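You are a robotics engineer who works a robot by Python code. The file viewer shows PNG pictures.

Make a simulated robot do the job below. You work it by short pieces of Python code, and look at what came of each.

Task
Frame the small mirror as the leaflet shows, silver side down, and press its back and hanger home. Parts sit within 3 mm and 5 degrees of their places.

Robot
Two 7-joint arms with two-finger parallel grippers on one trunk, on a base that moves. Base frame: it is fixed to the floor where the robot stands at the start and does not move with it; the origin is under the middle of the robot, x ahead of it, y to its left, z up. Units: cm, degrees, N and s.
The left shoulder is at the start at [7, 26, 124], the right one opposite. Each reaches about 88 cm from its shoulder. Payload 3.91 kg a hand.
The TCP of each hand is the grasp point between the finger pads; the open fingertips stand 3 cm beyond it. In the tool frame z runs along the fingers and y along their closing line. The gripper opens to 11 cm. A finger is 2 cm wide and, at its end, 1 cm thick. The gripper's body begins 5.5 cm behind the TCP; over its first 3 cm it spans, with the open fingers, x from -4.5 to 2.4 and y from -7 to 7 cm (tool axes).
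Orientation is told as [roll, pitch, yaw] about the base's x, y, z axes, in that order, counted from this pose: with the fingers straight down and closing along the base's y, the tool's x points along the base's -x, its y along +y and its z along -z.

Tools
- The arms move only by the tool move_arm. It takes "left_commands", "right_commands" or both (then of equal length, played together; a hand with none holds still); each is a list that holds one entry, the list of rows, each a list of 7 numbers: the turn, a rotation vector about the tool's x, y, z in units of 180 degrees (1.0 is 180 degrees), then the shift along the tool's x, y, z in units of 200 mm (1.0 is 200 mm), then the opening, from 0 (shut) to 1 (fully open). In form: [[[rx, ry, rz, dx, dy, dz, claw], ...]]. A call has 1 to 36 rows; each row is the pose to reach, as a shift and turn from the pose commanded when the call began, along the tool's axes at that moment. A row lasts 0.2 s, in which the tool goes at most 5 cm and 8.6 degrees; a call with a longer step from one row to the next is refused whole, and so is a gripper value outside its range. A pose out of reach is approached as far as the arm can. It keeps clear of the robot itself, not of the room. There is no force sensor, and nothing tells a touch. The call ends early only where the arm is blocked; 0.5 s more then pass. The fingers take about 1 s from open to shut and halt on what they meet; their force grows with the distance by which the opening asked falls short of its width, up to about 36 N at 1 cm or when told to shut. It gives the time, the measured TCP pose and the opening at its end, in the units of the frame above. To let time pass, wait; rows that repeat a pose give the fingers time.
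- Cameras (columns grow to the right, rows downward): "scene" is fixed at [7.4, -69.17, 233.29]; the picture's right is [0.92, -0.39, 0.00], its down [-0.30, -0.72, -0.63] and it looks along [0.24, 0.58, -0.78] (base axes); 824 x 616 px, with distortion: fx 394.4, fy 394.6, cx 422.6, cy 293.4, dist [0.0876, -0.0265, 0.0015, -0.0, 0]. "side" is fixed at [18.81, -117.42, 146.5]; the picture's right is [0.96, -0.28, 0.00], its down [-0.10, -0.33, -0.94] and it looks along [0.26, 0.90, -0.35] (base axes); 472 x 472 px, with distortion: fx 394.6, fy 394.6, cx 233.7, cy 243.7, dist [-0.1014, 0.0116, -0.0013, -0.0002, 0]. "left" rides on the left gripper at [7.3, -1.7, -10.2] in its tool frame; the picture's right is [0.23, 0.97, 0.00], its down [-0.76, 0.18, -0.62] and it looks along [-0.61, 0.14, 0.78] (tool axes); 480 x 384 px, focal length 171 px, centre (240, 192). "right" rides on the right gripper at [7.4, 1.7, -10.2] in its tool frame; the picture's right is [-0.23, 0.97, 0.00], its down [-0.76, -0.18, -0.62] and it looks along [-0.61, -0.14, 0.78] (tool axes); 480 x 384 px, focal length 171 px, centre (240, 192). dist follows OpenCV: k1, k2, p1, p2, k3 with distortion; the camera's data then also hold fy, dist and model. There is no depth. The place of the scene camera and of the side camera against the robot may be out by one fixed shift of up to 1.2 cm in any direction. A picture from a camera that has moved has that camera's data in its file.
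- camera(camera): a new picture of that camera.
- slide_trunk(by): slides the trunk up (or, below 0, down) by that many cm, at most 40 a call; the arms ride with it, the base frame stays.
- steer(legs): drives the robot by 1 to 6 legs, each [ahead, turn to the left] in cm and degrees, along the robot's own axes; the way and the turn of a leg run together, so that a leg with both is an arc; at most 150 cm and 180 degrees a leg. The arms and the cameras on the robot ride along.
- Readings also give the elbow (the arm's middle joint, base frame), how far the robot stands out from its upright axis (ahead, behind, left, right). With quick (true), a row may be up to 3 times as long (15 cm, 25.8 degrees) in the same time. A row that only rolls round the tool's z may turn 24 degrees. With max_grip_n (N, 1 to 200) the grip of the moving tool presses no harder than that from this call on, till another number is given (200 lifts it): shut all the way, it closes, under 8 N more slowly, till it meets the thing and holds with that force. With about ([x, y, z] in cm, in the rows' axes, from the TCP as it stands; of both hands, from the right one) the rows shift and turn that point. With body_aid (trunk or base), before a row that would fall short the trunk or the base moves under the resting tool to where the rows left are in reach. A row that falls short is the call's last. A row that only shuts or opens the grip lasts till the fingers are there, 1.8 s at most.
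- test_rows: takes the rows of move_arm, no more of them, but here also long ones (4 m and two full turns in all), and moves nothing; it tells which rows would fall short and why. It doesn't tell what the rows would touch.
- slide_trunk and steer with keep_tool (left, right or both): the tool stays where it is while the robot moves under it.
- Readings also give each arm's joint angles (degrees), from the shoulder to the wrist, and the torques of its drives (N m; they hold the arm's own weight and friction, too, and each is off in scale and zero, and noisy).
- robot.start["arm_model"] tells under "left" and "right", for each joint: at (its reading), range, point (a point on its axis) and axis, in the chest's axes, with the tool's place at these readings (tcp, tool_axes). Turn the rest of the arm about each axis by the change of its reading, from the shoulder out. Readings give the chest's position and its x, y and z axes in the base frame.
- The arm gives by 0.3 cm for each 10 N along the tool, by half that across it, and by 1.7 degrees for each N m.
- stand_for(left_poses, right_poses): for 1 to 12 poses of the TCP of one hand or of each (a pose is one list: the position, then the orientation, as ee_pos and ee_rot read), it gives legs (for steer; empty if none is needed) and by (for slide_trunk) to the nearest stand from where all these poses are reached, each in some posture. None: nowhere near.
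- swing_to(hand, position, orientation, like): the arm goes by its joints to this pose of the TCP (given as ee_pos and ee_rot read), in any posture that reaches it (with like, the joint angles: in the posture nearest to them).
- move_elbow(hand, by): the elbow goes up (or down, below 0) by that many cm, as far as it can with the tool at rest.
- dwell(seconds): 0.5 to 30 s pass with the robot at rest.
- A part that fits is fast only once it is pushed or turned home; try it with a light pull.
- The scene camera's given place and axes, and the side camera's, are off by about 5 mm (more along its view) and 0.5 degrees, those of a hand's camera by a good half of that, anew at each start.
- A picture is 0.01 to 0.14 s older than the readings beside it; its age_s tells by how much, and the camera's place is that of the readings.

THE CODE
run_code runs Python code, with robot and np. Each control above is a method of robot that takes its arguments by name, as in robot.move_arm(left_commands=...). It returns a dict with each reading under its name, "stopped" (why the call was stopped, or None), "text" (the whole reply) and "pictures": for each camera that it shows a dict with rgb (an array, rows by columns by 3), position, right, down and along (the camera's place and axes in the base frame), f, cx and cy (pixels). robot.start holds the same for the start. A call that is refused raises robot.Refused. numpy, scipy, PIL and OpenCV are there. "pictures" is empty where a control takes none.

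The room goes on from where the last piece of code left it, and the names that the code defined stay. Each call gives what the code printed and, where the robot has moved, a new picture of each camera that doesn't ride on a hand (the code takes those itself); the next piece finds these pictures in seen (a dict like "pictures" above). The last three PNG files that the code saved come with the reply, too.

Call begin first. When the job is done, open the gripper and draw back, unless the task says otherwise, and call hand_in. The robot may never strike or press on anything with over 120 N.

Request:
begin()

```text
The code runs in /workdir/runs/start0.
time_s: 0.0
left_ee_pos: [57.4, 26.65, 110.32]
left_ee_rot: [0.0, 0.0, 0.1]
left_grip_width: 10.99
left_joint angles: [115.1, 29.0, -110.3, 87.2, -83.6, 22.1, 145.5]
left_joint torques: [22.8, -3.16, 5.33, -2.7, -0.08, -0.01, 0.27]
left_elbow: [38.33, 41.82, 137.48]
right_ee_pos: [34.77, -16.98, 113.6]
right_ee_rot: [0.1, 0.0, -0.1]
right_grip_width: 10.99
right_joint angles: [116.6, 28.3, -81.9, 141.4, -83.3, 30.4, -153.4]
right_joint torques: [16.89, -0.93, 7.23, -2.48, -0.04, 0.01, -0.07]
right_elbow: [37.77, -41.12, 140.14]
trunk travel left (down, up): [-75.0, 19.0]
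robot x, y, heading: [-0.01, -0.04, 0.0]
stands out: [62.7, 28.4, 49.8, 48.3]
chest position: [-0.02, 0.04, 123.95]
chest axes: [[1.0, 0.0, -0.0002], [0.0, 1.0, 0.0], [0.0002, 0.0, 1.0]]
at 0 s; pictures: scene, side
```

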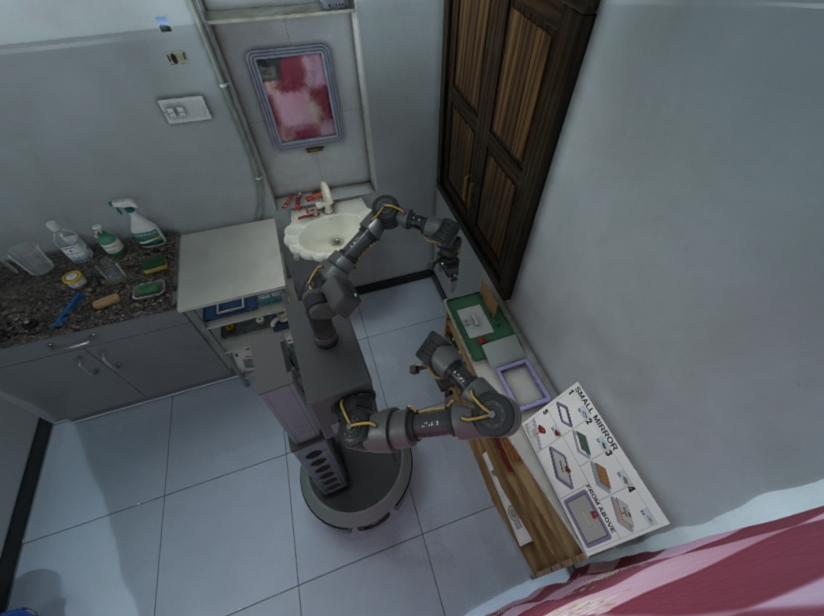

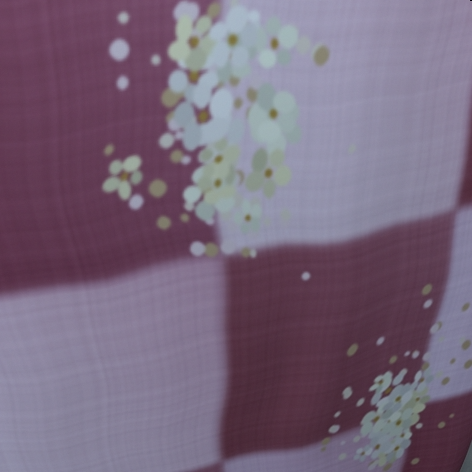

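```python
from PIL import Image
import cv2, json
print(robot.start.keys())
print(robot.start['arm_model'])
def save(rgb,name,scale=1,crop=None):
    im=Image.fromarray(np.asarray(rgb).astype(np.uint8))
    if crop: im=im.crop(crop)
    if scale!=1: im=im.resize((int(im.width*scale),int(im.height*scale)),Image.LANCZOS)
    im.save(name)
sc=robot.start['pictures']['scene']
print({k:v for k,v in sc.items() if k!='rgb'})
save(sc['rgb'],'a.png',4,(420,260,690,590))
L=robot.camera(camera='left');R=robot.camera(camera='right')
print(L['text'])
save(L['pictures']['left']['rgb'],'l.png',2);save(R['pictures']['right']['rgb'],'r.png',2)
print({k:v for k,v in L['pictures']['left'].items() if k!='rgb'})
```

```text
dict_keys(['stopped', 'text', 'time_s', 'left_ee_pos', 'left_ee_rot', 'left_grip_width', 'left_joint angles', 'left_joint torques', 'left_elbow', 'right_ee_pos', 'right_ee_rot', 'right_grip_width', 'right_joint angles', 'right_joint torques', 'right_elbow', 'trunk travel left (down, up)', 'robot x, y, heading', 'stands out', 'chest position', 'chest axes', 'pictures', 'arm_model'])
{'left': {'at': [115.1, 29.02, -110.28, 87.18, -83.65, 22.12, 145.48], 'range': [[-66.0, 170.0], [-23.0, 147.0], [-147.0, 147.0], [2.0, 144.0], [-84.0, 84.0], [-115.0, 115.0], [-172.0, 172.0]], 'point': [[6.98, 18.78, 0.01], [6.98, 26.01, 0.01], [15.96, 31.52, 4.22], [38.67, 41.83, 13.68], [54.9, 25.0, 12.47], [57.31, 26.65, 5.29], [57.31, 26.65, -0.21]], 'axis': [[0.0, -1.0, 0.0], [-0.4244, 0.0, 0.9055], [-0.7917, -0.4852, -0.3711], [0.2459, 0.3031, -0.9207], [-0.7633, -0.525, -0.3766], [-0.5666, 0.824, -0.0002], [-0.0002, 0.0001, 1.0]], 'slides': [False, False, False, False, False, False, False], 'tcp': [57.31, 26.65, -13.71], 'tool_axes': [[-1.0, 0.0, -0.0002], [0.0, 1.0, -0.0001], [0.0002,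 -0.0001, -1.0]]}, 'right': {'at': [116.58, 28.29, -81.94, 141.38, -83.34, 30.42, -153.38], 'range': [[-66.0, 170.0], [-23.0, 147.0], [-147.0, 147.0], [2.0, 144.0], [-84.0, 84.0], [-115.0, 115.0], [-172.0, 172.0]], 'point': [[6.98, -18.78, 0.01], [6.98, -26.02, 0.01], [15.92, -31.4, 4.48], [37.88, -41.25, 15.96], [31.16, -18.83, 15.25], [34.68, -17.06, 8.58], [34.68, -17.05, 3.08]], 'axis': [[0.0, -1.0, 0.0], [0.4477, 0.0, -0.8942], [0.7874, -0.474, 0.3942], [-0.5027, -0.1235, 0.8556], [0.7702, 0.3853, 0.5082], [-0.4481, 0.894, 0.0014], [0.0012, 0.0022, -1.0]], 'slides': [False, False, False, False, False, False, False], 'tcp': [34.7, -17.02, -10.42], 'tool_axes': [[-1.0, -0.0001, -0.0012], [-0.0001, 1.0, 0.0022], [0.0012, 0.0022, -1.0]]}}
{'position': array([  7.4 , -69.17, 233.29]), 'right': array([ 0.9215, -0.3885,  0.    ]), 'down': array([-0.3025, -0.7176, -0.6273]), 'along': array([ 0.2437,  0.578 , -0.7788]), 'f': 394.4, 'cx': 422.6, 'cy': 293.4, 'fy': 394.6, 'dist': array([ 0.0876, -0.0265,  0.0015, -0.    ,  0.    ]), 'model': 'radial', 'age_s': 0.043}
taken
{'position': array([ 49.97,  24.93, 120.6 ]), 'right': array([-2.273e-01,  9.739e-01,  7.000e-04]), 'down': array([0.761 , 0.1772, 0.624 ]), 'along': array([ 0.6076,  0.1423, -0.7814]), 'f': 170.9, 'cx': 240.0, 'cy': 192.0, 'age_s': 0.038}
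at 0 s; pictures: a.png, l.png, r.png
```

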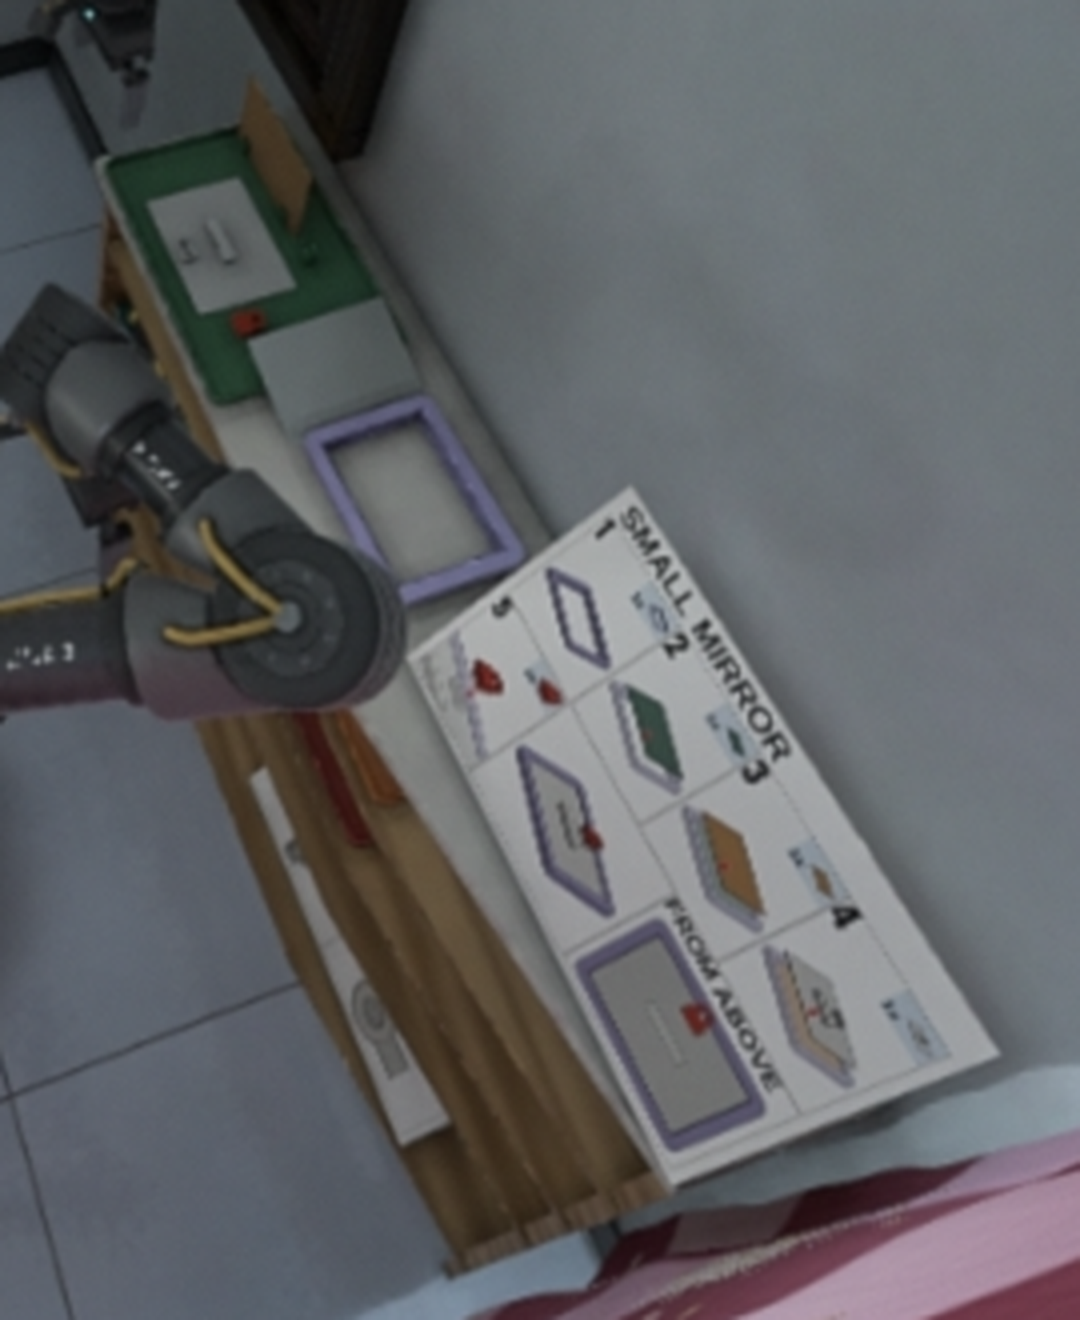

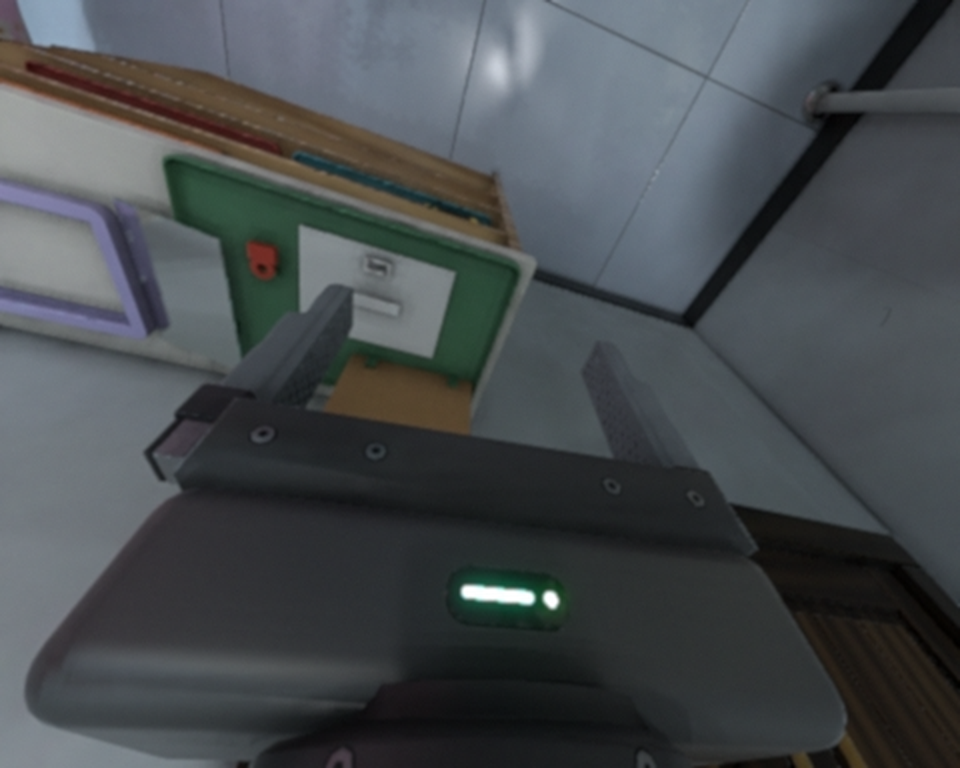

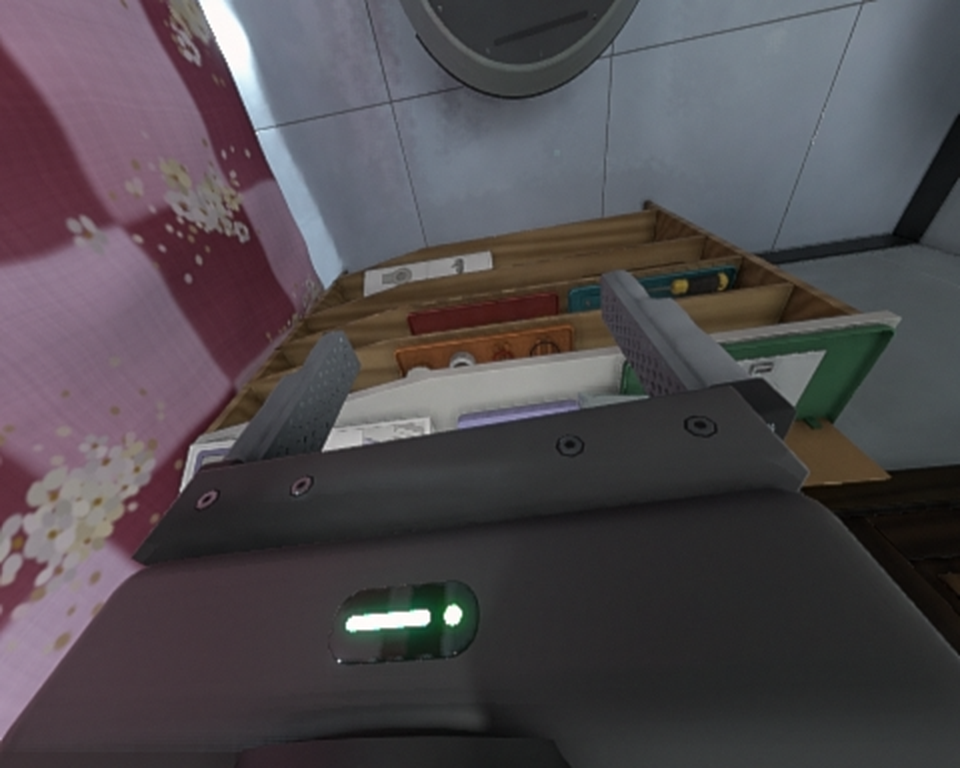

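```python
from scipy.spatial.transform import Rotation as Ro, Slerp
R0=np.diag([-1.,1,-1])
def rotm(rpy): return Ro.from_euler('xyz',rpy,degrees=True).as_matrix()@R0
def torpy(M): return Ro.from_matrix(M@R0).as_euler('xyz',degrees=True)
def ray(c,u,v):
    x=(u-c['cx'])/c['f']; y=(v-c['cy'])/c.get('fy',c['f'])
    if 'dist' in c:
        K=np.array([[c['f'],0,c['cx']],[0,c['fy'],c['cy']],[0,0,1]])
        x,y=cv2.undistortPoints(np.array([[[u,v]]],float),K,np.array(c['dist'],float))[0,0]
    d=x*np.array(c['right'])+y*np.array(c['down'])+np.array(c['along'])
    return np.array(c['position'],float),d/np.linalg.norm(d)
def onz(c,u,v,z):
    p,d=ray(c,u,v); return p+d*(z-p[2])/d[2]
def proj(c,P):
    P=np.atleast_2d(np.array(P,float))-c['position']
    Q=np.stack([P@c['right'],P@c['down'],P@c['along']],1)
    if 'dist' in c:
        K=np.array([[c['f'],0,c['cx']],[0,c['fy'],c['cy']],[0,0,1]])
        return cv2.projectPoints(Q,np.zeros(3),np.zeros(3),K,np.array(c['dist'],float))[0][:,0]
    return np.stack([Q[:,0]/Q[:,2]*c['f']+c['cx'],Q[:,1]/Q[:,2]*c['f']+c['cy']],1)
def tri(obs):
    A=np.zeros((3,3));b=np.zeros(3)
    for c,u,v in obs:
        p,d=ray(c,u,v);M=np.eye(3)-np.outer(d,d);A+=M;b+=M@p
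    X=np.linalg.solve(A,b)
    return X,[np.round(proj(c,X)[0]-[u,v],1).tolist() for c,u,v in obs]
np.set_printoptions(precision=2,suppress=True,linewidth=150)
l0=L['pictures']['left'];r0=R['pictures']['right']
S=lambda u,v:(sc,420+u/4,260+v/4)
print('hanger',tri([S(249,322),(l0,262/2,260/2)]))
print('back corner',tri([S(148,201),(l0,456/2,271/2)]))
print('back corner',tri([S(199,314),(l0,299/2,225/2)]))
print('back corner',tri([S(240,176),(l0,433/2,357/2)]))
print('frame corner',tri([S(428,394),(l0,145/2,337/2)]))
print('tray corner',tri([S(104,160),(l0,520/2,265/2),(r0,893/2,326/2)]))
print('board top',tri([S(252,78),(r0,888/2,476/2)]))
print(L.keys())
```

```text
hanger (array([67.02,  5.93, 85.45]), [[-0.7, 0.5], [-0.0, 2.0]])
back corner (array([64.17, 25.48, 84.62]), [[-1.1, 0.7], [-0.6, 2.9]])
back corner (array([62.9 ,  9.52, 84.49]), [[-0.6, 0.4], [-0.1, 1.7]])
back corner (array([76.22, 24.84, 83.85]), [[-0.7, 0.9], [0.2, 2.1]])
frame corner (array([80.05, -9.16, 85.37]), [[-0.8, 0.9], [0.3, 2.1]])
tray corner (array([61.66, 32.42, 84.56]), [[-1.3, 1.8], [1.7, 1.8], [-0.1, 2.7]])
board top (array([79.83, 31.26, 94.22]), [[-0.9, -0.6], [-2.4, 0.4]])
dict_keys(['stopped', 'text', 'taken', 'pictures'])
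at 0 s; pictures: none, as the robot has not moved
```

```python
for z in (85,):
    print([onz(*S(*p),z) for p in [(405,655),(668,1188)]])
for z in (85,95,100,105): print(z,[onz(*S(*p),z) for p in [(630,487),(1000,1055)]])
state={k:robot.start[k] for k in robot.start if k!='pictures'}
cmd={h:[np.array(state[h+'_ee_pos'],float),rotm(state[h+'_ee_rot']),1.0] for h in ('left','right')}
def upd(r):
    for k in r:
        if k!='pictures': state[k]=r[k]
    return r
def pose(h): return np.array(state[h+'_ee_pos'],float),rotm(state[h+'_ee_rot'])
def resync(h):
    p,M=pose(h);cmd[h][0]=p;cmd[h][1]=M
def mkrows(h,wps,step=3.0,astep=7.0):
    # wps: list of (pos,M,claw); rows relative to the commanded pose
    p0,M0,g0=cmd[h];rows=[];pp,Mp,gp=p0,M0,g0
    for (p,M,g) in wps:
        p=np.array(p,float)
        rv=Ro.from_matrix(Mp.T@M).as_rotvec()
        n=max(1,int(np.ceil(np.linalg.norm(p-pp)/step-1e-6)),int(np.ceil(np.degrees(np.linalg.norm(rv))/astep-1e-6)))
        for i in range(1,n+1):
            t=i/n;pi=pp+(p-pp)*t;Mi=Mp@Ro.from_rotvec(rv*t).as_matrix()
            rows.append((pi,Mi,g))
        pp,Mp,gp=p,M,g
    return rows
def rel(h,rows):
    p0,M0,_=cmd[h]
    return [list(map(float,list(Ro.from_matrix(M0.T@M).as_rotvec()/np.pi)+list(M0.T@(p-p0)/20)+[g])) for p,M,g in rows]
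def rep(h):
    print(h,'pos',np.array(state[h+'_ee_pos']),'rot',np.array(state[h+'_ee_rot']),'w',state[h+'_grip_width'],'| cmd',cmd[h][0],torpy(cmd[h][1]),'t',state['time_s'])
def go(h,p=None,rot=None,g=None,step=3.0,astep=7.0,hold=0,quiet=False,**kw):
    p=cmd[h][0] if p is None else np.array(p,float)
    M=cmd[h][1] if rot is None else (rotm(rot) if np.ndim(rot)==1 else np.array(rot))
    g=cmd[h][2] if g is None else g
    rows=mkrows(h,[(p,M,g)],step,astep)+[(p,M,g)]*hold
    while rows:
        ch,rows=rows[:36],rows[36:]
        r=upd(robot.move_arm(**{h+'_commands':[rel(h,ch)]},**kw))
        cmd[h]=[ch[-1][0].copy(),ch[-1][1].copy(),ch[-1][2]]
        if r['stopped']:
            print('STOPPED',r['stopped']);print(r['text']);resync(h);rep(h);return r
    if not quiet: rep(h)
    return r
def test(h,p,rot,g=1):
    M=rotm(rot) if np.ndim(rot)==1 else rot
    rows=mkrows(h,[(p,M,g)],4.5,8)
    if len(rows)>36: rows=[rows[int(i)] for i in np.linspace(0,len(rows)-1,36)]
    r=robot.test_rows(**{h+'_commands':[rel(h,rows)]});print(r['text']);return r
pics={}
def cam(h,name=None,scale=2,crop=None):
    c=robot.camera(camera=h)['pictures'][h]
    if name:
        pics[name]=c;save(c['rgb'],name+'.png',scale,crop)
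    return c
test('right',[55,-42,113],[0,0,0]);
```

```text
[array([ 63.59, -31.63,  85.  ]), array([ 59.99, -73.72,  85.  ])]
85 [array([ 93.63, -25.47,  85.  ]), array([ 89.85, -76.19,  85.  ])]
95 [array([ 87.82, -28.41,  95.  ]), array([ 84.29, -75.72,  95.  ])]
100 [array([ 84.91, -29.89, 100.  ]), array([ 81.51, -75.48, 100.  ])]
105 [array([ 82.  , -31.36, 105.  ]), array([ 78.73, -75.24, 105.  ])]
right hand would fall short: row 2, 3, 4, 5, 6, 7, 8 (row 2: joint 5, 7 at its end (1 is at the shoulder); short by 0.9 cm and 0.0 degrees; another posture of the arm reaches the last pose; with body_aid the robot looks for a place from which the rows are in reach)
at 0 s; pictures: scene, side
```

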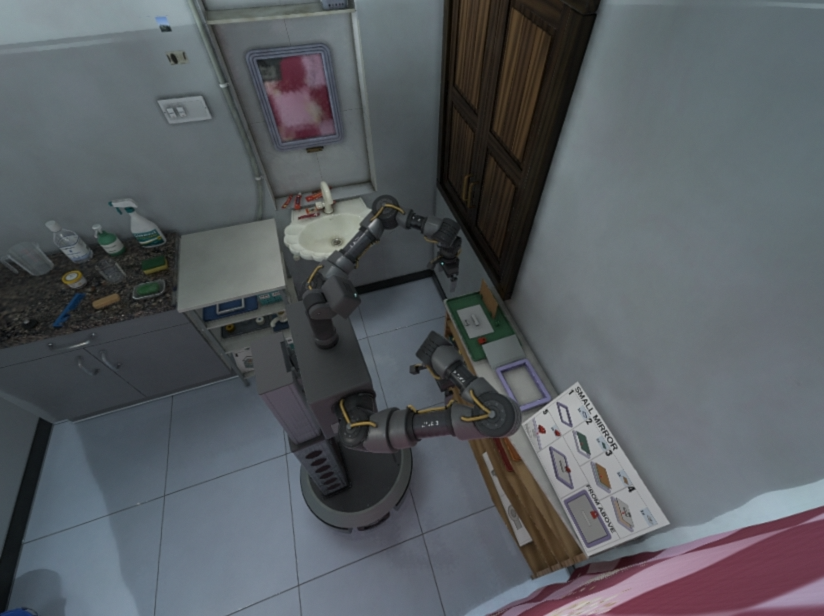

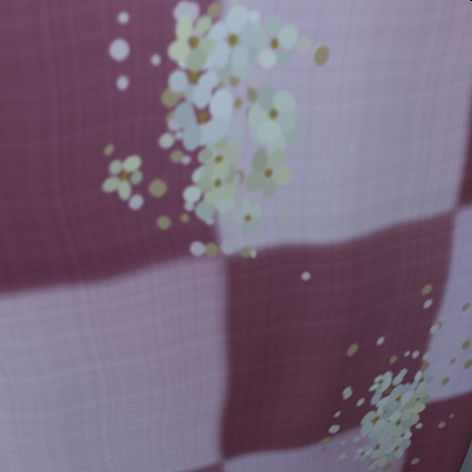

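```python
AM=robot.start['arm_model']
from scipy.optimize import least_squares
def fk(h,q,full=False):
    m=AM[h];T=np.eye(4);pts=[]
    for i in range(7):
        a=np.array(m['axis'][i]);a=a/np.linalg.norm(a);p=np.array(m['point'][i])
        Rm=Ro.from_rotvec(a*np.radians(q[i]-m['at'][i])).as_matrix()
        Ti=np.eye(4);Ti[:3,:3]=Rm;Ti[:3,3]=p-Rm@p
        pts.append(T[:3,:3]@p+T[:3,3])
        T=T@Ti
    C=np.array(state['chest axes']).T;cp=np.array(state['chest position'])
    P=cp+C@(T[:3,:3]@np.array(m['tcp'])+T[:3,3]);M=C@T[:3,:3]@np.array(m['tool_axes']).T
    if full: return P,M,[cp+C@x for x in pts]
    return P,M
def ik(h,p,rot,n=25,seed=0,q0=None,dz=0,show=4):
    M=rotm(rot) if np.ndim(rot)==1 else rot
    rg=np.array(AM[h]['range']);mid=rg.mean(1);hw=(rg[:,1]-rg[:,0])/2
    rs=np.random.RandomState(seed);out=[]
    def f(q):
        P,Mq=fk(h,q)
        return np.r_[P+[0,0,dz]-p,20*Ro.from_matrix(Mq.T@M).as_rotvec(),0.05*((q-mid)/hw)**4]
    for k in range(n):
        s=rs.uniform(rg[:,0],rg[:,1]) if (q0 is None or k>0) else np.clip(q0,rg[:,0]+.1,rg[:,1]-.1)
        r=least_squares(f,s,bounds=(rg[:,0],rg[:,1]),max_nfev=80)
        if np.linalg.norm(r.fun[:6])<0.1:
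            mg=np.minimum(r.x-rg[:,0],rg[:,1]-r.x).min()
            if not any(np.abs(o[1]-r.x).max()<12 for o in out): out.append((mg,r.x))
    out.sort(key=lambda o:-o[0])
    for mg,q in out[:show]: print(round(mg,1),np.round(q),'elbow',fk(h,q,True)[2][3]+[0,0,dz])
    if not out and show: print('none')
    return out
print(fk('right',state['right_joint angles']))
import time;t=time.time()
for h,p,r in [('right',[55,-42,113],[0,0,0]),('right',[70,-15,92],[0,0,0]),('left',[70,-15,92],[0,0,0]),('left',[70,15,90],[0,0,0]),('left',[70,15,90],[0,0,90]),('left',[70,15,90],[0,0,-90])]:
    print(h,p,r);ik(h,p,r,n=10)
print(time.time()-t)
```

```text
(array([ 34.68, -16.96, 113.54]), array([[-1., -0.,  0.],
       [-0.,  1.,  0.],
       [-0.,  0., -1.]]))
right [55, -42, 113] [0, 0, 0]
9.4 [ 131.   40. -136.   87.  -75.   31.  129.] elbow [ 31.42 -48.47 142.31]
right [70, -15, 92] [0, 0, 0]
19.2 [ 69.  -4.   0.  22. -60. -92.  64.] elbow [ 43.36 -23.45 113.5 ]
13.5 [  63.   -6.    6.   35.  -49. -102.   51.] elbow [ 41.81 -22.04 109.42]
10.0 [  58.   -9.  -13.   46.   24. -105.  -10.] elbow [ 40.08 -19.64 106.53]
left [70, -15, 92] [0, 0, 0]
none
left [70, 15, 90] [0, 0, 0]
19.0 [ 67.  -4.  -1.  23. -55. -90.  59.] elbow [ 42.88  23.37 111.95]
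11.7 [ 61. -11. -13.  35.  43. -98. -27.] elbow [ 40.66  17.97 108.45]
left [70, 15, 90] [0, 0, 90]
13.3 [  57.   -9.  -11.   44.   23. -102.   81.] elbow [ 39.83  19.46 106.14]
12.7 [  56.   -8.   -8.   46.    9. -102.   93.] elbow [ 39.58  20.08 105.46]
9.9 [ 64. -13. -10.  28.  51. -94.  55.] elbow [ 41.23  16.96 110.38]
0.0 [  88.   -9. -147.   24.  -56.   49. -130.] elbow [ 43.96  18.39 120.27]
left [70, 15, 90] [0, 0, -90]
18.8 [ 66.  -4.  -1.  25. -54. -92. -32.] elbow [ 42.73  23.28 111.54]
14.9 [  59.   -7.    3.   39.  -37. -100.  -49.] elbow [ 40.86  21.72 107.42]
0.0 [ 88. -10. 147.  22.  56.  50. 151.] elbow [ 44.37  21.01 119.87]
0.0 [  88.   -9. -147.   24.  -56.   49.   50.] elbow [ 43.96  18.39 120.27]
7.1346940994262695
at 0 s; pictures: none, as the robot has not moved
```

```python
for h,p,r in [('right',[62,-45,109],[0,-30,0]),('right',[62,-45,109],[0,-30,-15]),('right',[62,-58,109],[0,-30,-15])]:
    print(h,p,r);ik(h,p,r,n=12,q0=state['right_joint angles'],show=6)
    test(h,p,r)
```

```text
right [62, -45, 109] [0, -30, 0]
18.7 [ 113.   58. -109.   95.  -65.   -6.  126.] elbow [ 28.26 -56.4  131.86]
0.0 [130.   3. 140.  98.  39.   4. 172.] elbow [ 37.44 -29.88 146.25]
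right hand would fall short: row 3, 4, 5, 6, 7, 8, 9 (row 3: joint 5, 7 at its end (1 is at the shoulder); short by 3.9 cm and 3.0 degrees; another posture of the arm reaches the last pose; with body_aid the robot looks for a place from which the rows are in reach)
right [62, -45, 109] [0, -30, -15]
15.4 [ 116.   53. -114.   96.  -69.  -10.  145.] elbow [ 29.88 -54.69 133.52]
right hand would fall short: row 3, 4, 5, 6, 7, 8, 9 (row 3: joint 5, 7 at its end (1 is at the shoulder); short by 1.3 cm and 1.0 degrees; another posture of the arm reaches the last pose; with body_aid the robot looks for a place from which the rows are in reach)
right [62, -58, 109] [0, -30, -15]
16.6 [ 111.   62. -108.   78.  -67.   -6.  120.] elbow [ 26.08 -58.13 130.43]
3.7 [  51.   20.   27.   86.    1. -111.  -20.] elbow [ 35.92 -40.45 104.13]
right hand would fall short: row 3, 4, 5, 6, 7, 8, 9, 10, 11 (row 3: joint 5, 7 at its end (1 is at the shoulder); short by 2.5 cm and 1.0 degrees; another posture of the arm reaches the last pose; with body_aid the robot looks for a place from which the rows are in reach)
at 0 s; pictures: scene, side
```

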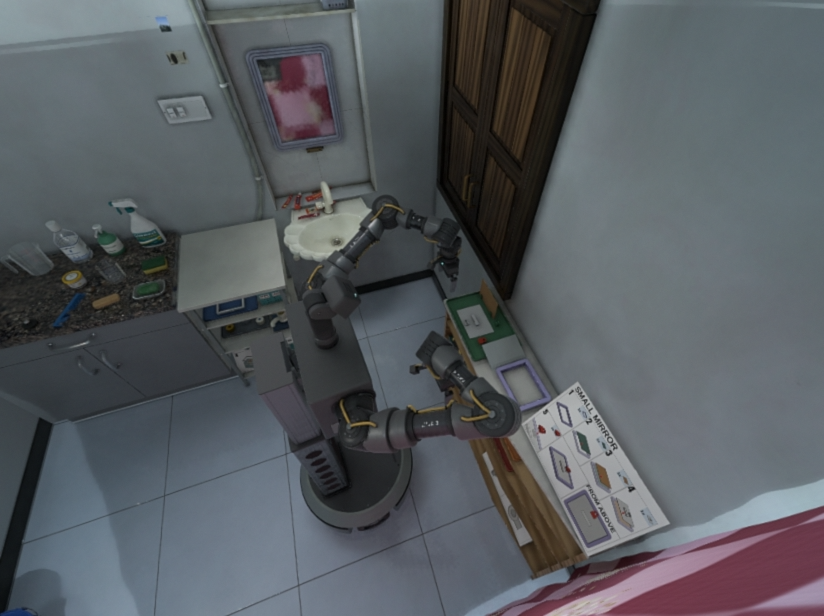

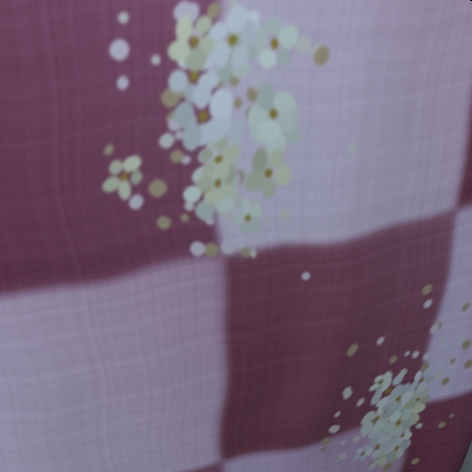

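```python
def swing(h,p,rot,like=None):
    kw={} if like is None else {'like':[float(x) for x in like]}
    r=upd(robot.swing_to(hand=h,position=[float(x) for x in p],orientation=[float(x) for x in rot],**kw))
    if r['stopped']: print('STOPPED',r['text']);resync(h)
    else: cmd[h][0]=np.array(p,float);cmd[h][1]=rotm(rot)
    rep(h);print(state[h+'_joint angles']);return r
swing('right',[52,-42,114],[0,-20,0],[118,50,-118,100,-68,5,128])
c=cam('right','r1')
```

```text
right pos [ 52.   -42.12 113.95] rot [ -0.2 -20.1   0. ] w 10.99 | cmd [ 52. -42. 114.] [  0. -20.   0.] t 5.8
[133.7, 57.7, -121.9, 112.0, -74.9, 7.1, 141.8]
at 6 s; pictures: scene, side, r1.png
```

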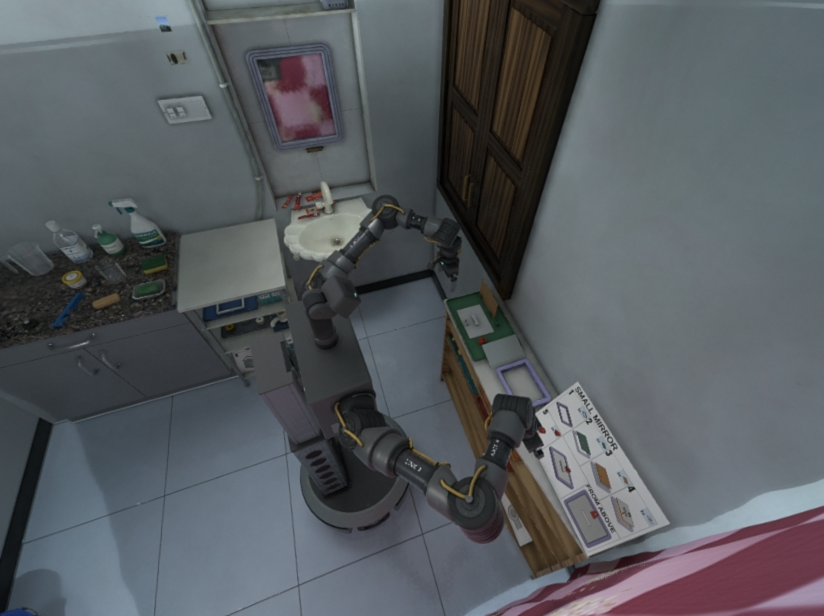

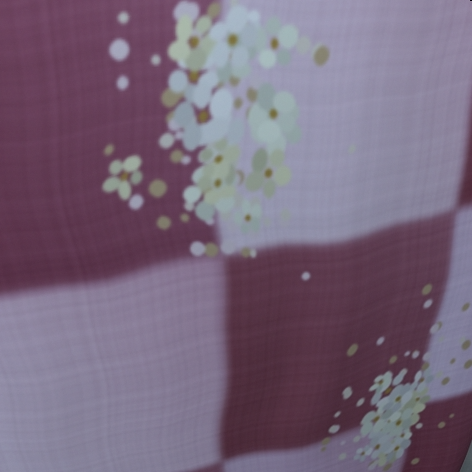

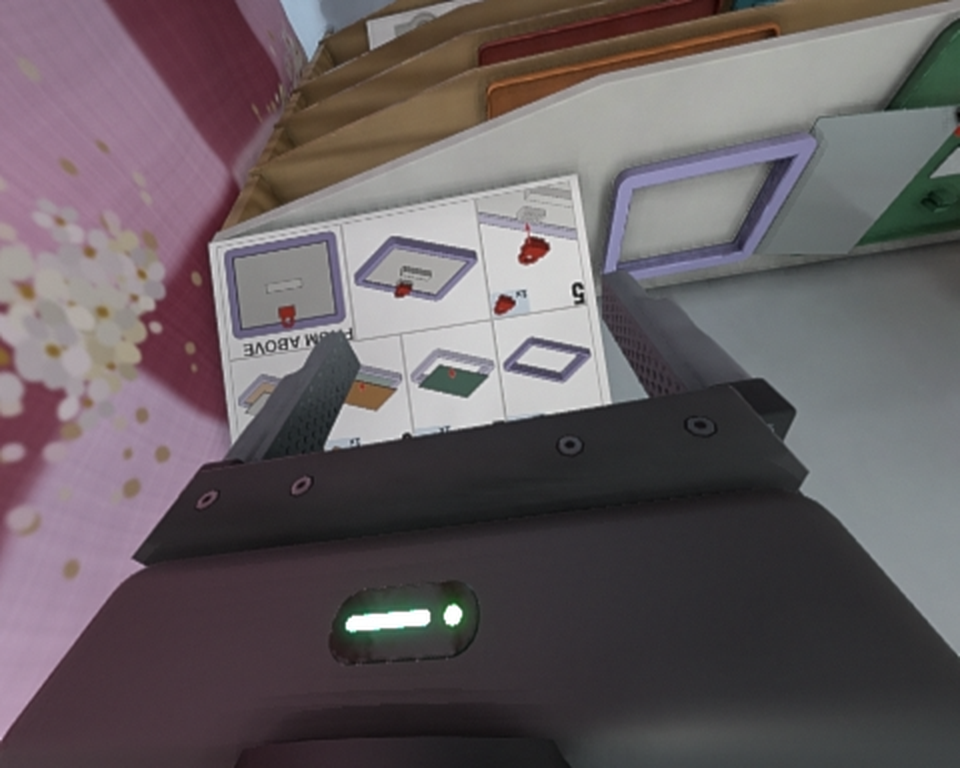

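```python
c=pics['r1']
A,_=tri([S(405,655),(c,578/2,175/2)]);B,e=tri([S(668,1188),(c,209/2,241/2)]);print(A,_,B,e)
print(tri([S(578,616),(c,546/2,359/2)]))
print(tri([S(651,732),(c,452/2,379/2)]))
print(tri([S(697,1019),(c,288/2,317/2)]))
print(tri([S(487,677),(c,533/2,250/2)]))
```

```text
[ 65.17 -30.63  80.82] [[0.1, 0.2], [0.3, 0.0]] [ 60.23 -73.78  83.75] [[-0.5, 0.4], [0.7, 0.8]]
(array([ 73.6 , -38.03,  99.5 ]), [[0.1, 0.3], [0.4, 0.0]])
(array([ 72.55, -48.47, 100.63]), [[0.0, 0.6], [0.7, 0.3]])
(array([ 66.06, -65.81,  92.54]), [[-0.2, 0.4], [0.6, 0.5]])
(array([ 68.05, -37.14,  88.3 ]), [[0.1, 0.6], [0.8, 0.2]])
at 6 s; pictures: none, as the robot has not moved
```

```python
go('right',[61,-42,109],[0,-42,-5]);c=cam('right','r2')
go('right',[60,-58,109],[0,-42,-5]);c=cam('right','r3')
go('right',[57,-42,99],[0,-42,-5]);c=cam('right','r4')
for n in ('r2','r3','r4'):
    save(np.rot90(pics[n]['rgb'][:250],2),n+'.png',3)
```

```text
right pos [ 61.1  -41.93 108.94] rot [ -0.1 -41.9  -5.1] w 10.99 | cmd [ 61. -42. 109.] [ -0. -42.  -5.] t 7.1
right pos [ 60.06 -58.01 108.92] rot [  0.2 -41.9  -5. ] w 10.99 | cmd [ 60. -58. 109.] [ -0. -42.  -5.] t 8.8
right pos [ 56.92 -41.98  99.02] rot [ -0.1 -42.1  -5.1] w 10.99 | cmd [ 57. -42.  99.] [ -0. -42.  -5.] t 10.7
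at 11 s; pictures: scene, side, r2.png, r3.png, r4.png
```

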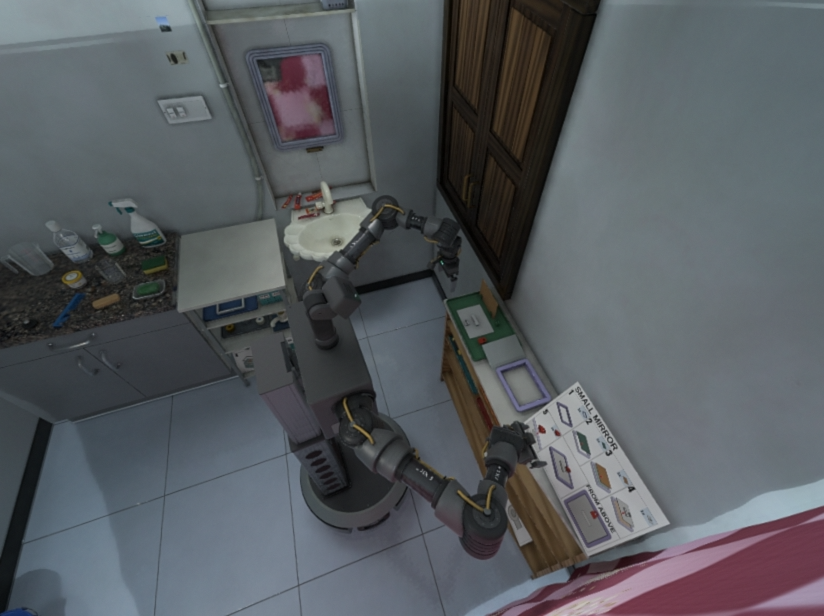

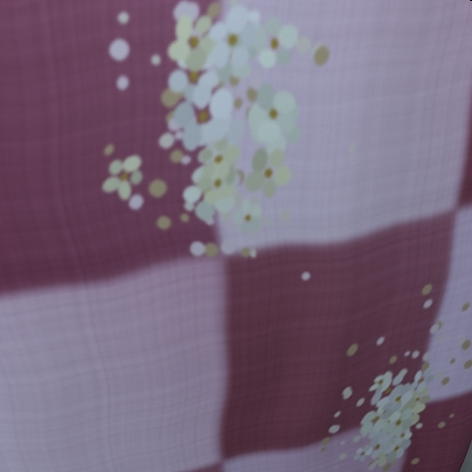

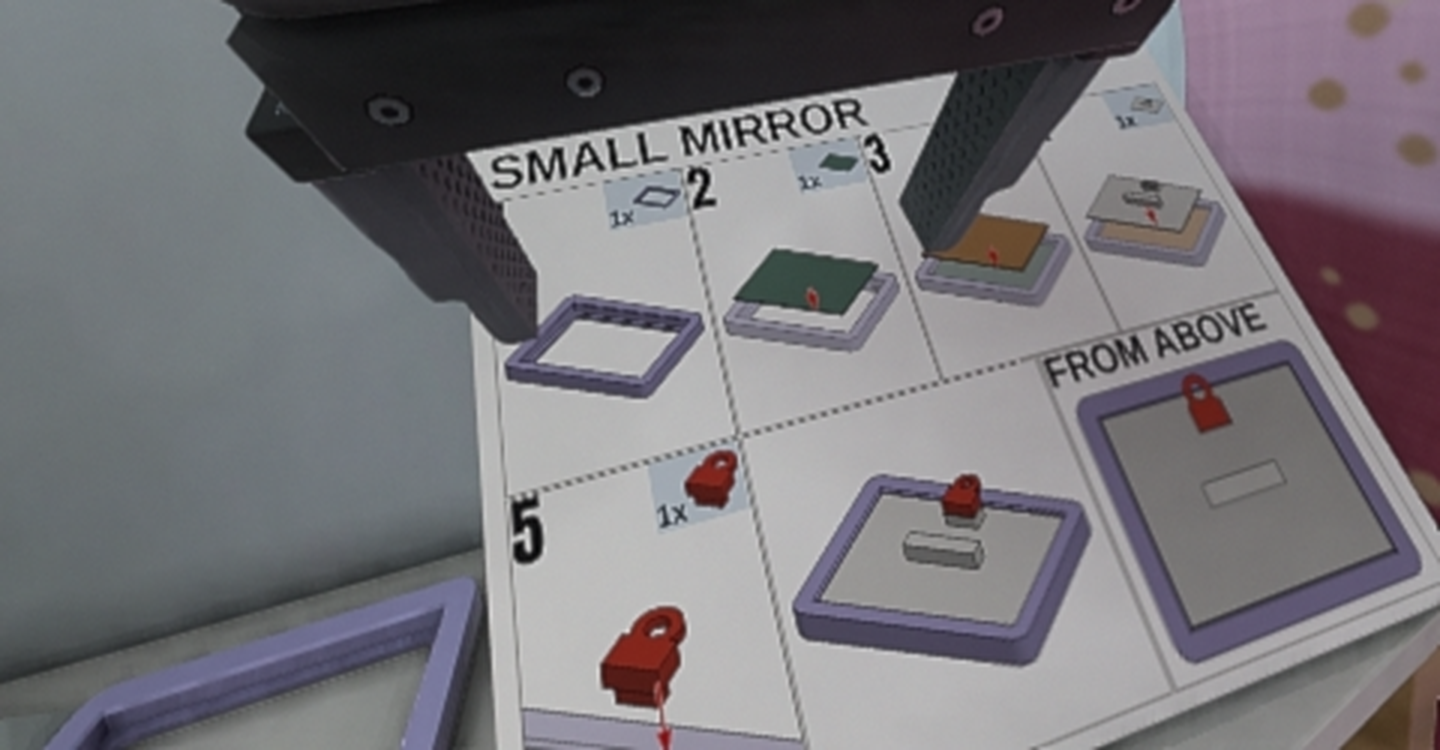

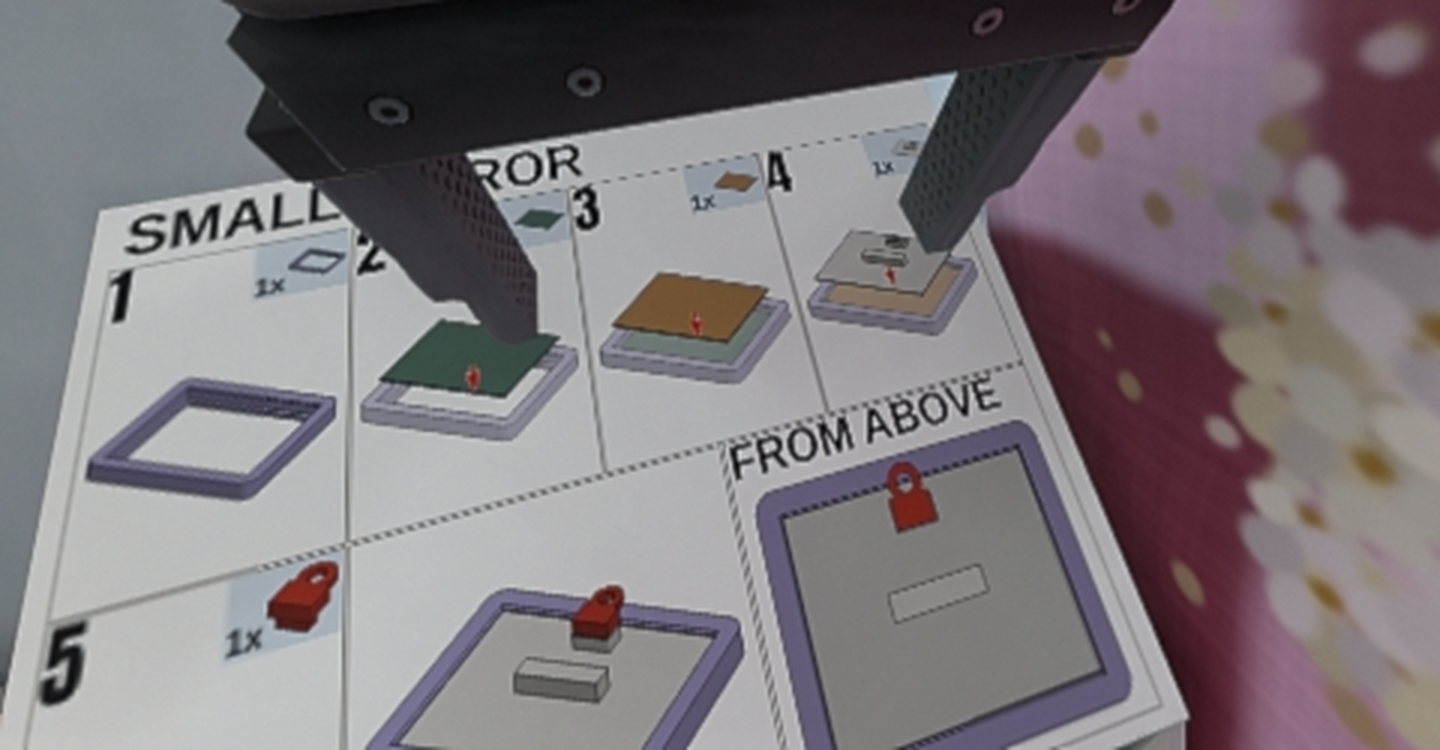

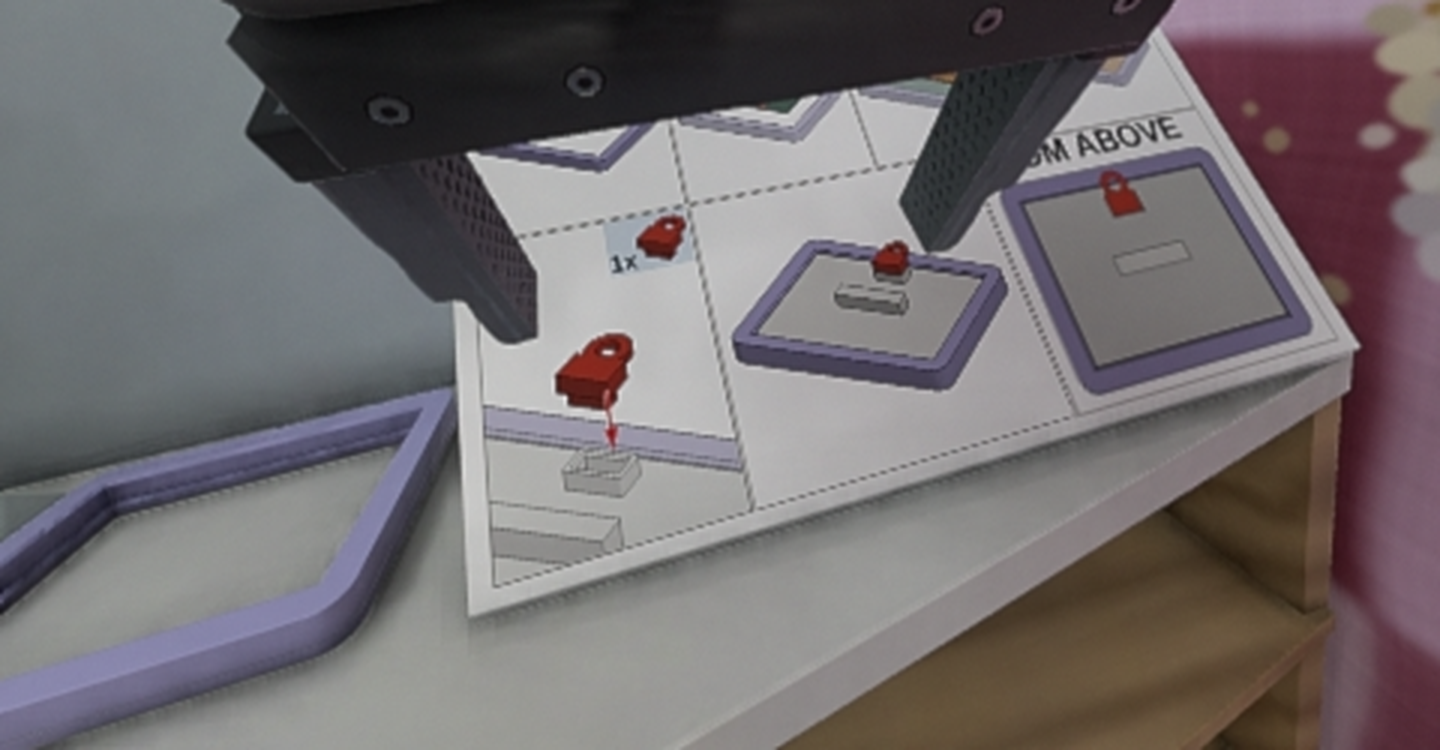

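```python
go('right',[54,-40,110],[0,-30,-5])
go('right',[63,-20,110],[0,-25,-5]);c=cam('right','r5')
go('left',[64,17,110],[0,-25,-5]);c=cam('left','l1')
print(state['left_joint angles'],state['right_joint angles'])
for n in ('r5','l1'):
    save(np.rot90(pics[n]['rgb'][:250],2),n+'.png',3)
```

```text
right pos [ 53.86 -40.07 109.75] rot [ -0.1 -30.   -4.6] w 10.99 | cmd [ 54. -40. 110.] [  0. -30.  -5.] t 12.0
right pos [ 63.11 -19.99 110.  ] rot [ -0.1 -25.1  -5.2] w 10.99 | cmd [ 63. -20. 110.] [ -0. -25.  -5.] t 14.3
left pos [ 63.92  17.07 109.85] rot [  0.1 -25.   -4.9] w 10.99 | cmd [ 64.  17. 110.] [ -0. -25.  -5.] t 15.7
[115.0, 21.7, -112.4, 93.5, -65.9, -0.6, 157.1] [116.8, 23.1, -114.8, 96.2, -68.0, -1.6, 167.2]
at 16 s; pictures: scene, side, r5.png, l1.png
```

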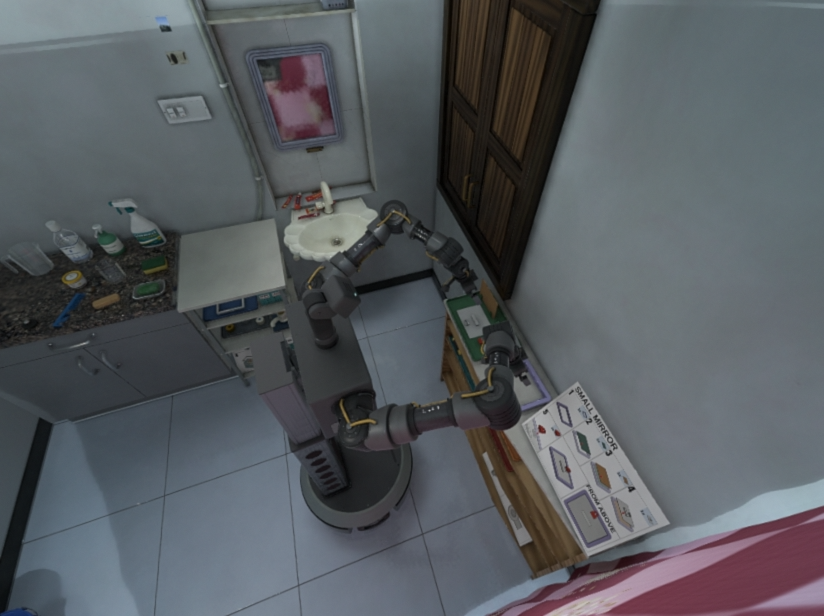

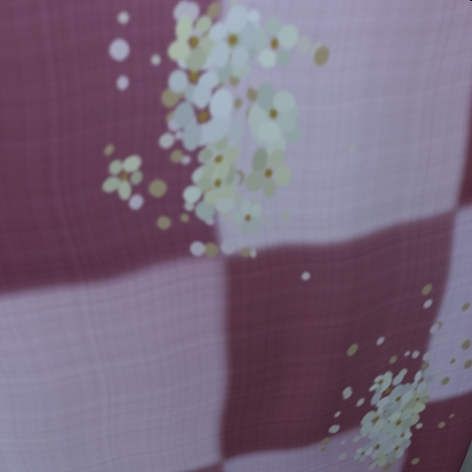

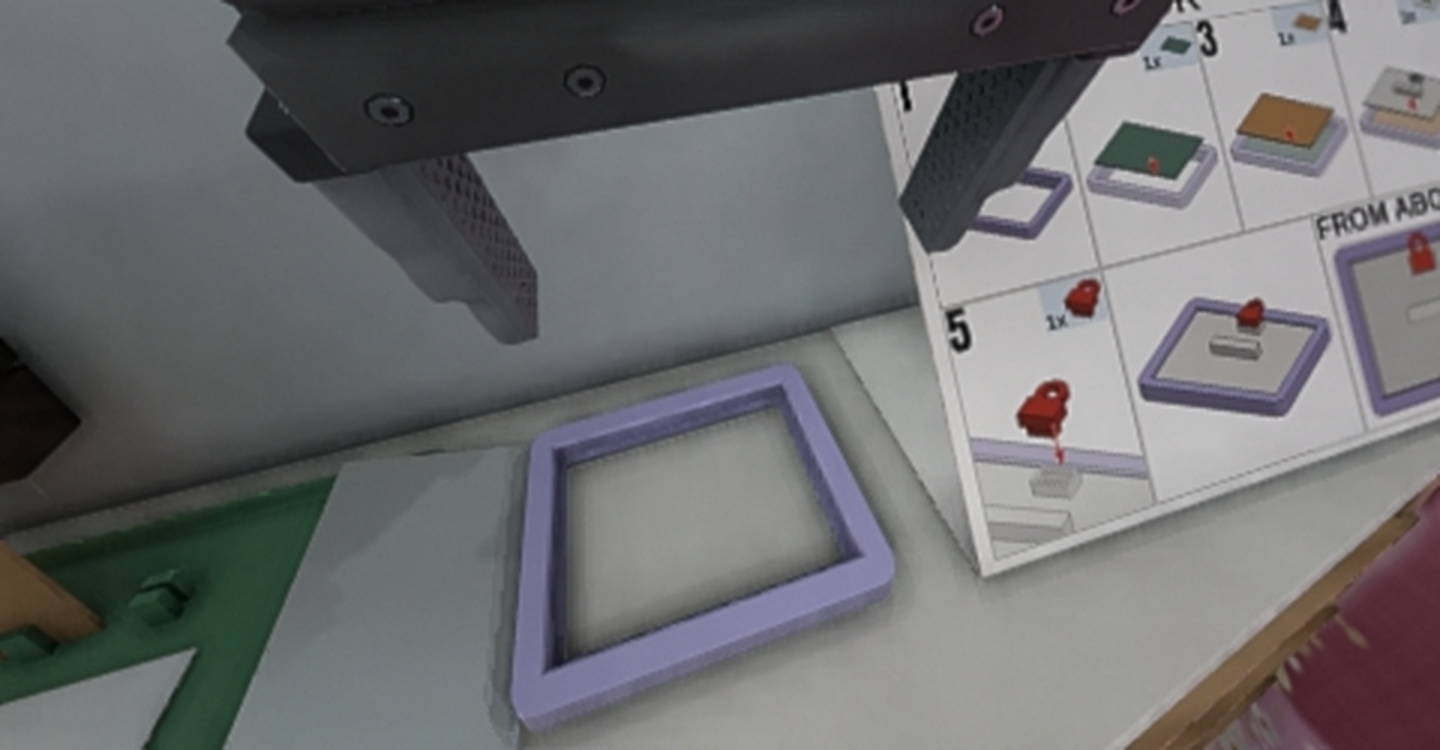

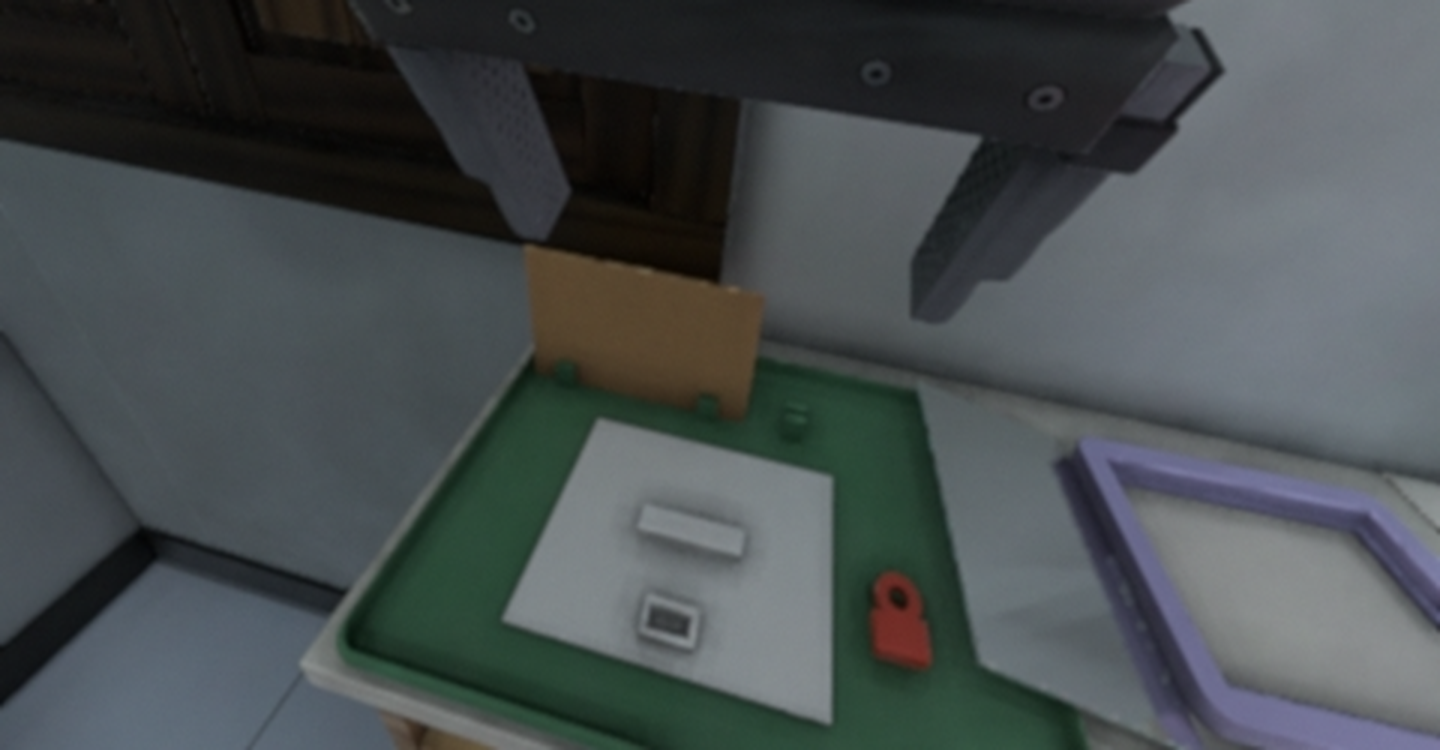

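```python
go('right',[58,-28,112],[0,-25,-5])
go('left',[66,3,104],[0,-20,-5]);c=cam('left','l2')
go('left',[58,3,97],[0,-45,-5]);c=cam('left','l3')
print(state['left_joint angles'],state['right_joint angles'])
for n in ('l2','l3'):
    save(np.rot90(pics[n]['rgb'][:250],2),n+'.png',3)
```

```text
right pos [ 57.87 -28.07 111.99] rot [  0.1 -25.1  -5.1] w 10.99 | cmd [ 58. -28. 112.] [ -0. -25.  -5.] t 16.9
left pos [ 65.91   2.87 103.92] rot [  0.  -19.9  -5.1] w 10.99 | cmd [ 66.   3. 104.] [  0. -20.  -5.] t 18.8
left pos [59.55  2.95 98.29] rot [ -0.1 -39.9  -5.1] w 10.99 | cmd [58.  3. 97.] [  0. -45.  -5.] t 20.2
[86.7, 7.6, -92.3, 97.6, -83.0, -43.3, 172.9] [122.7, 37.0, -115.6, 110.2, -70.4, -2.0, 166.3]
at 20 s; pictures: scene, side, l2.png, l3.png
```

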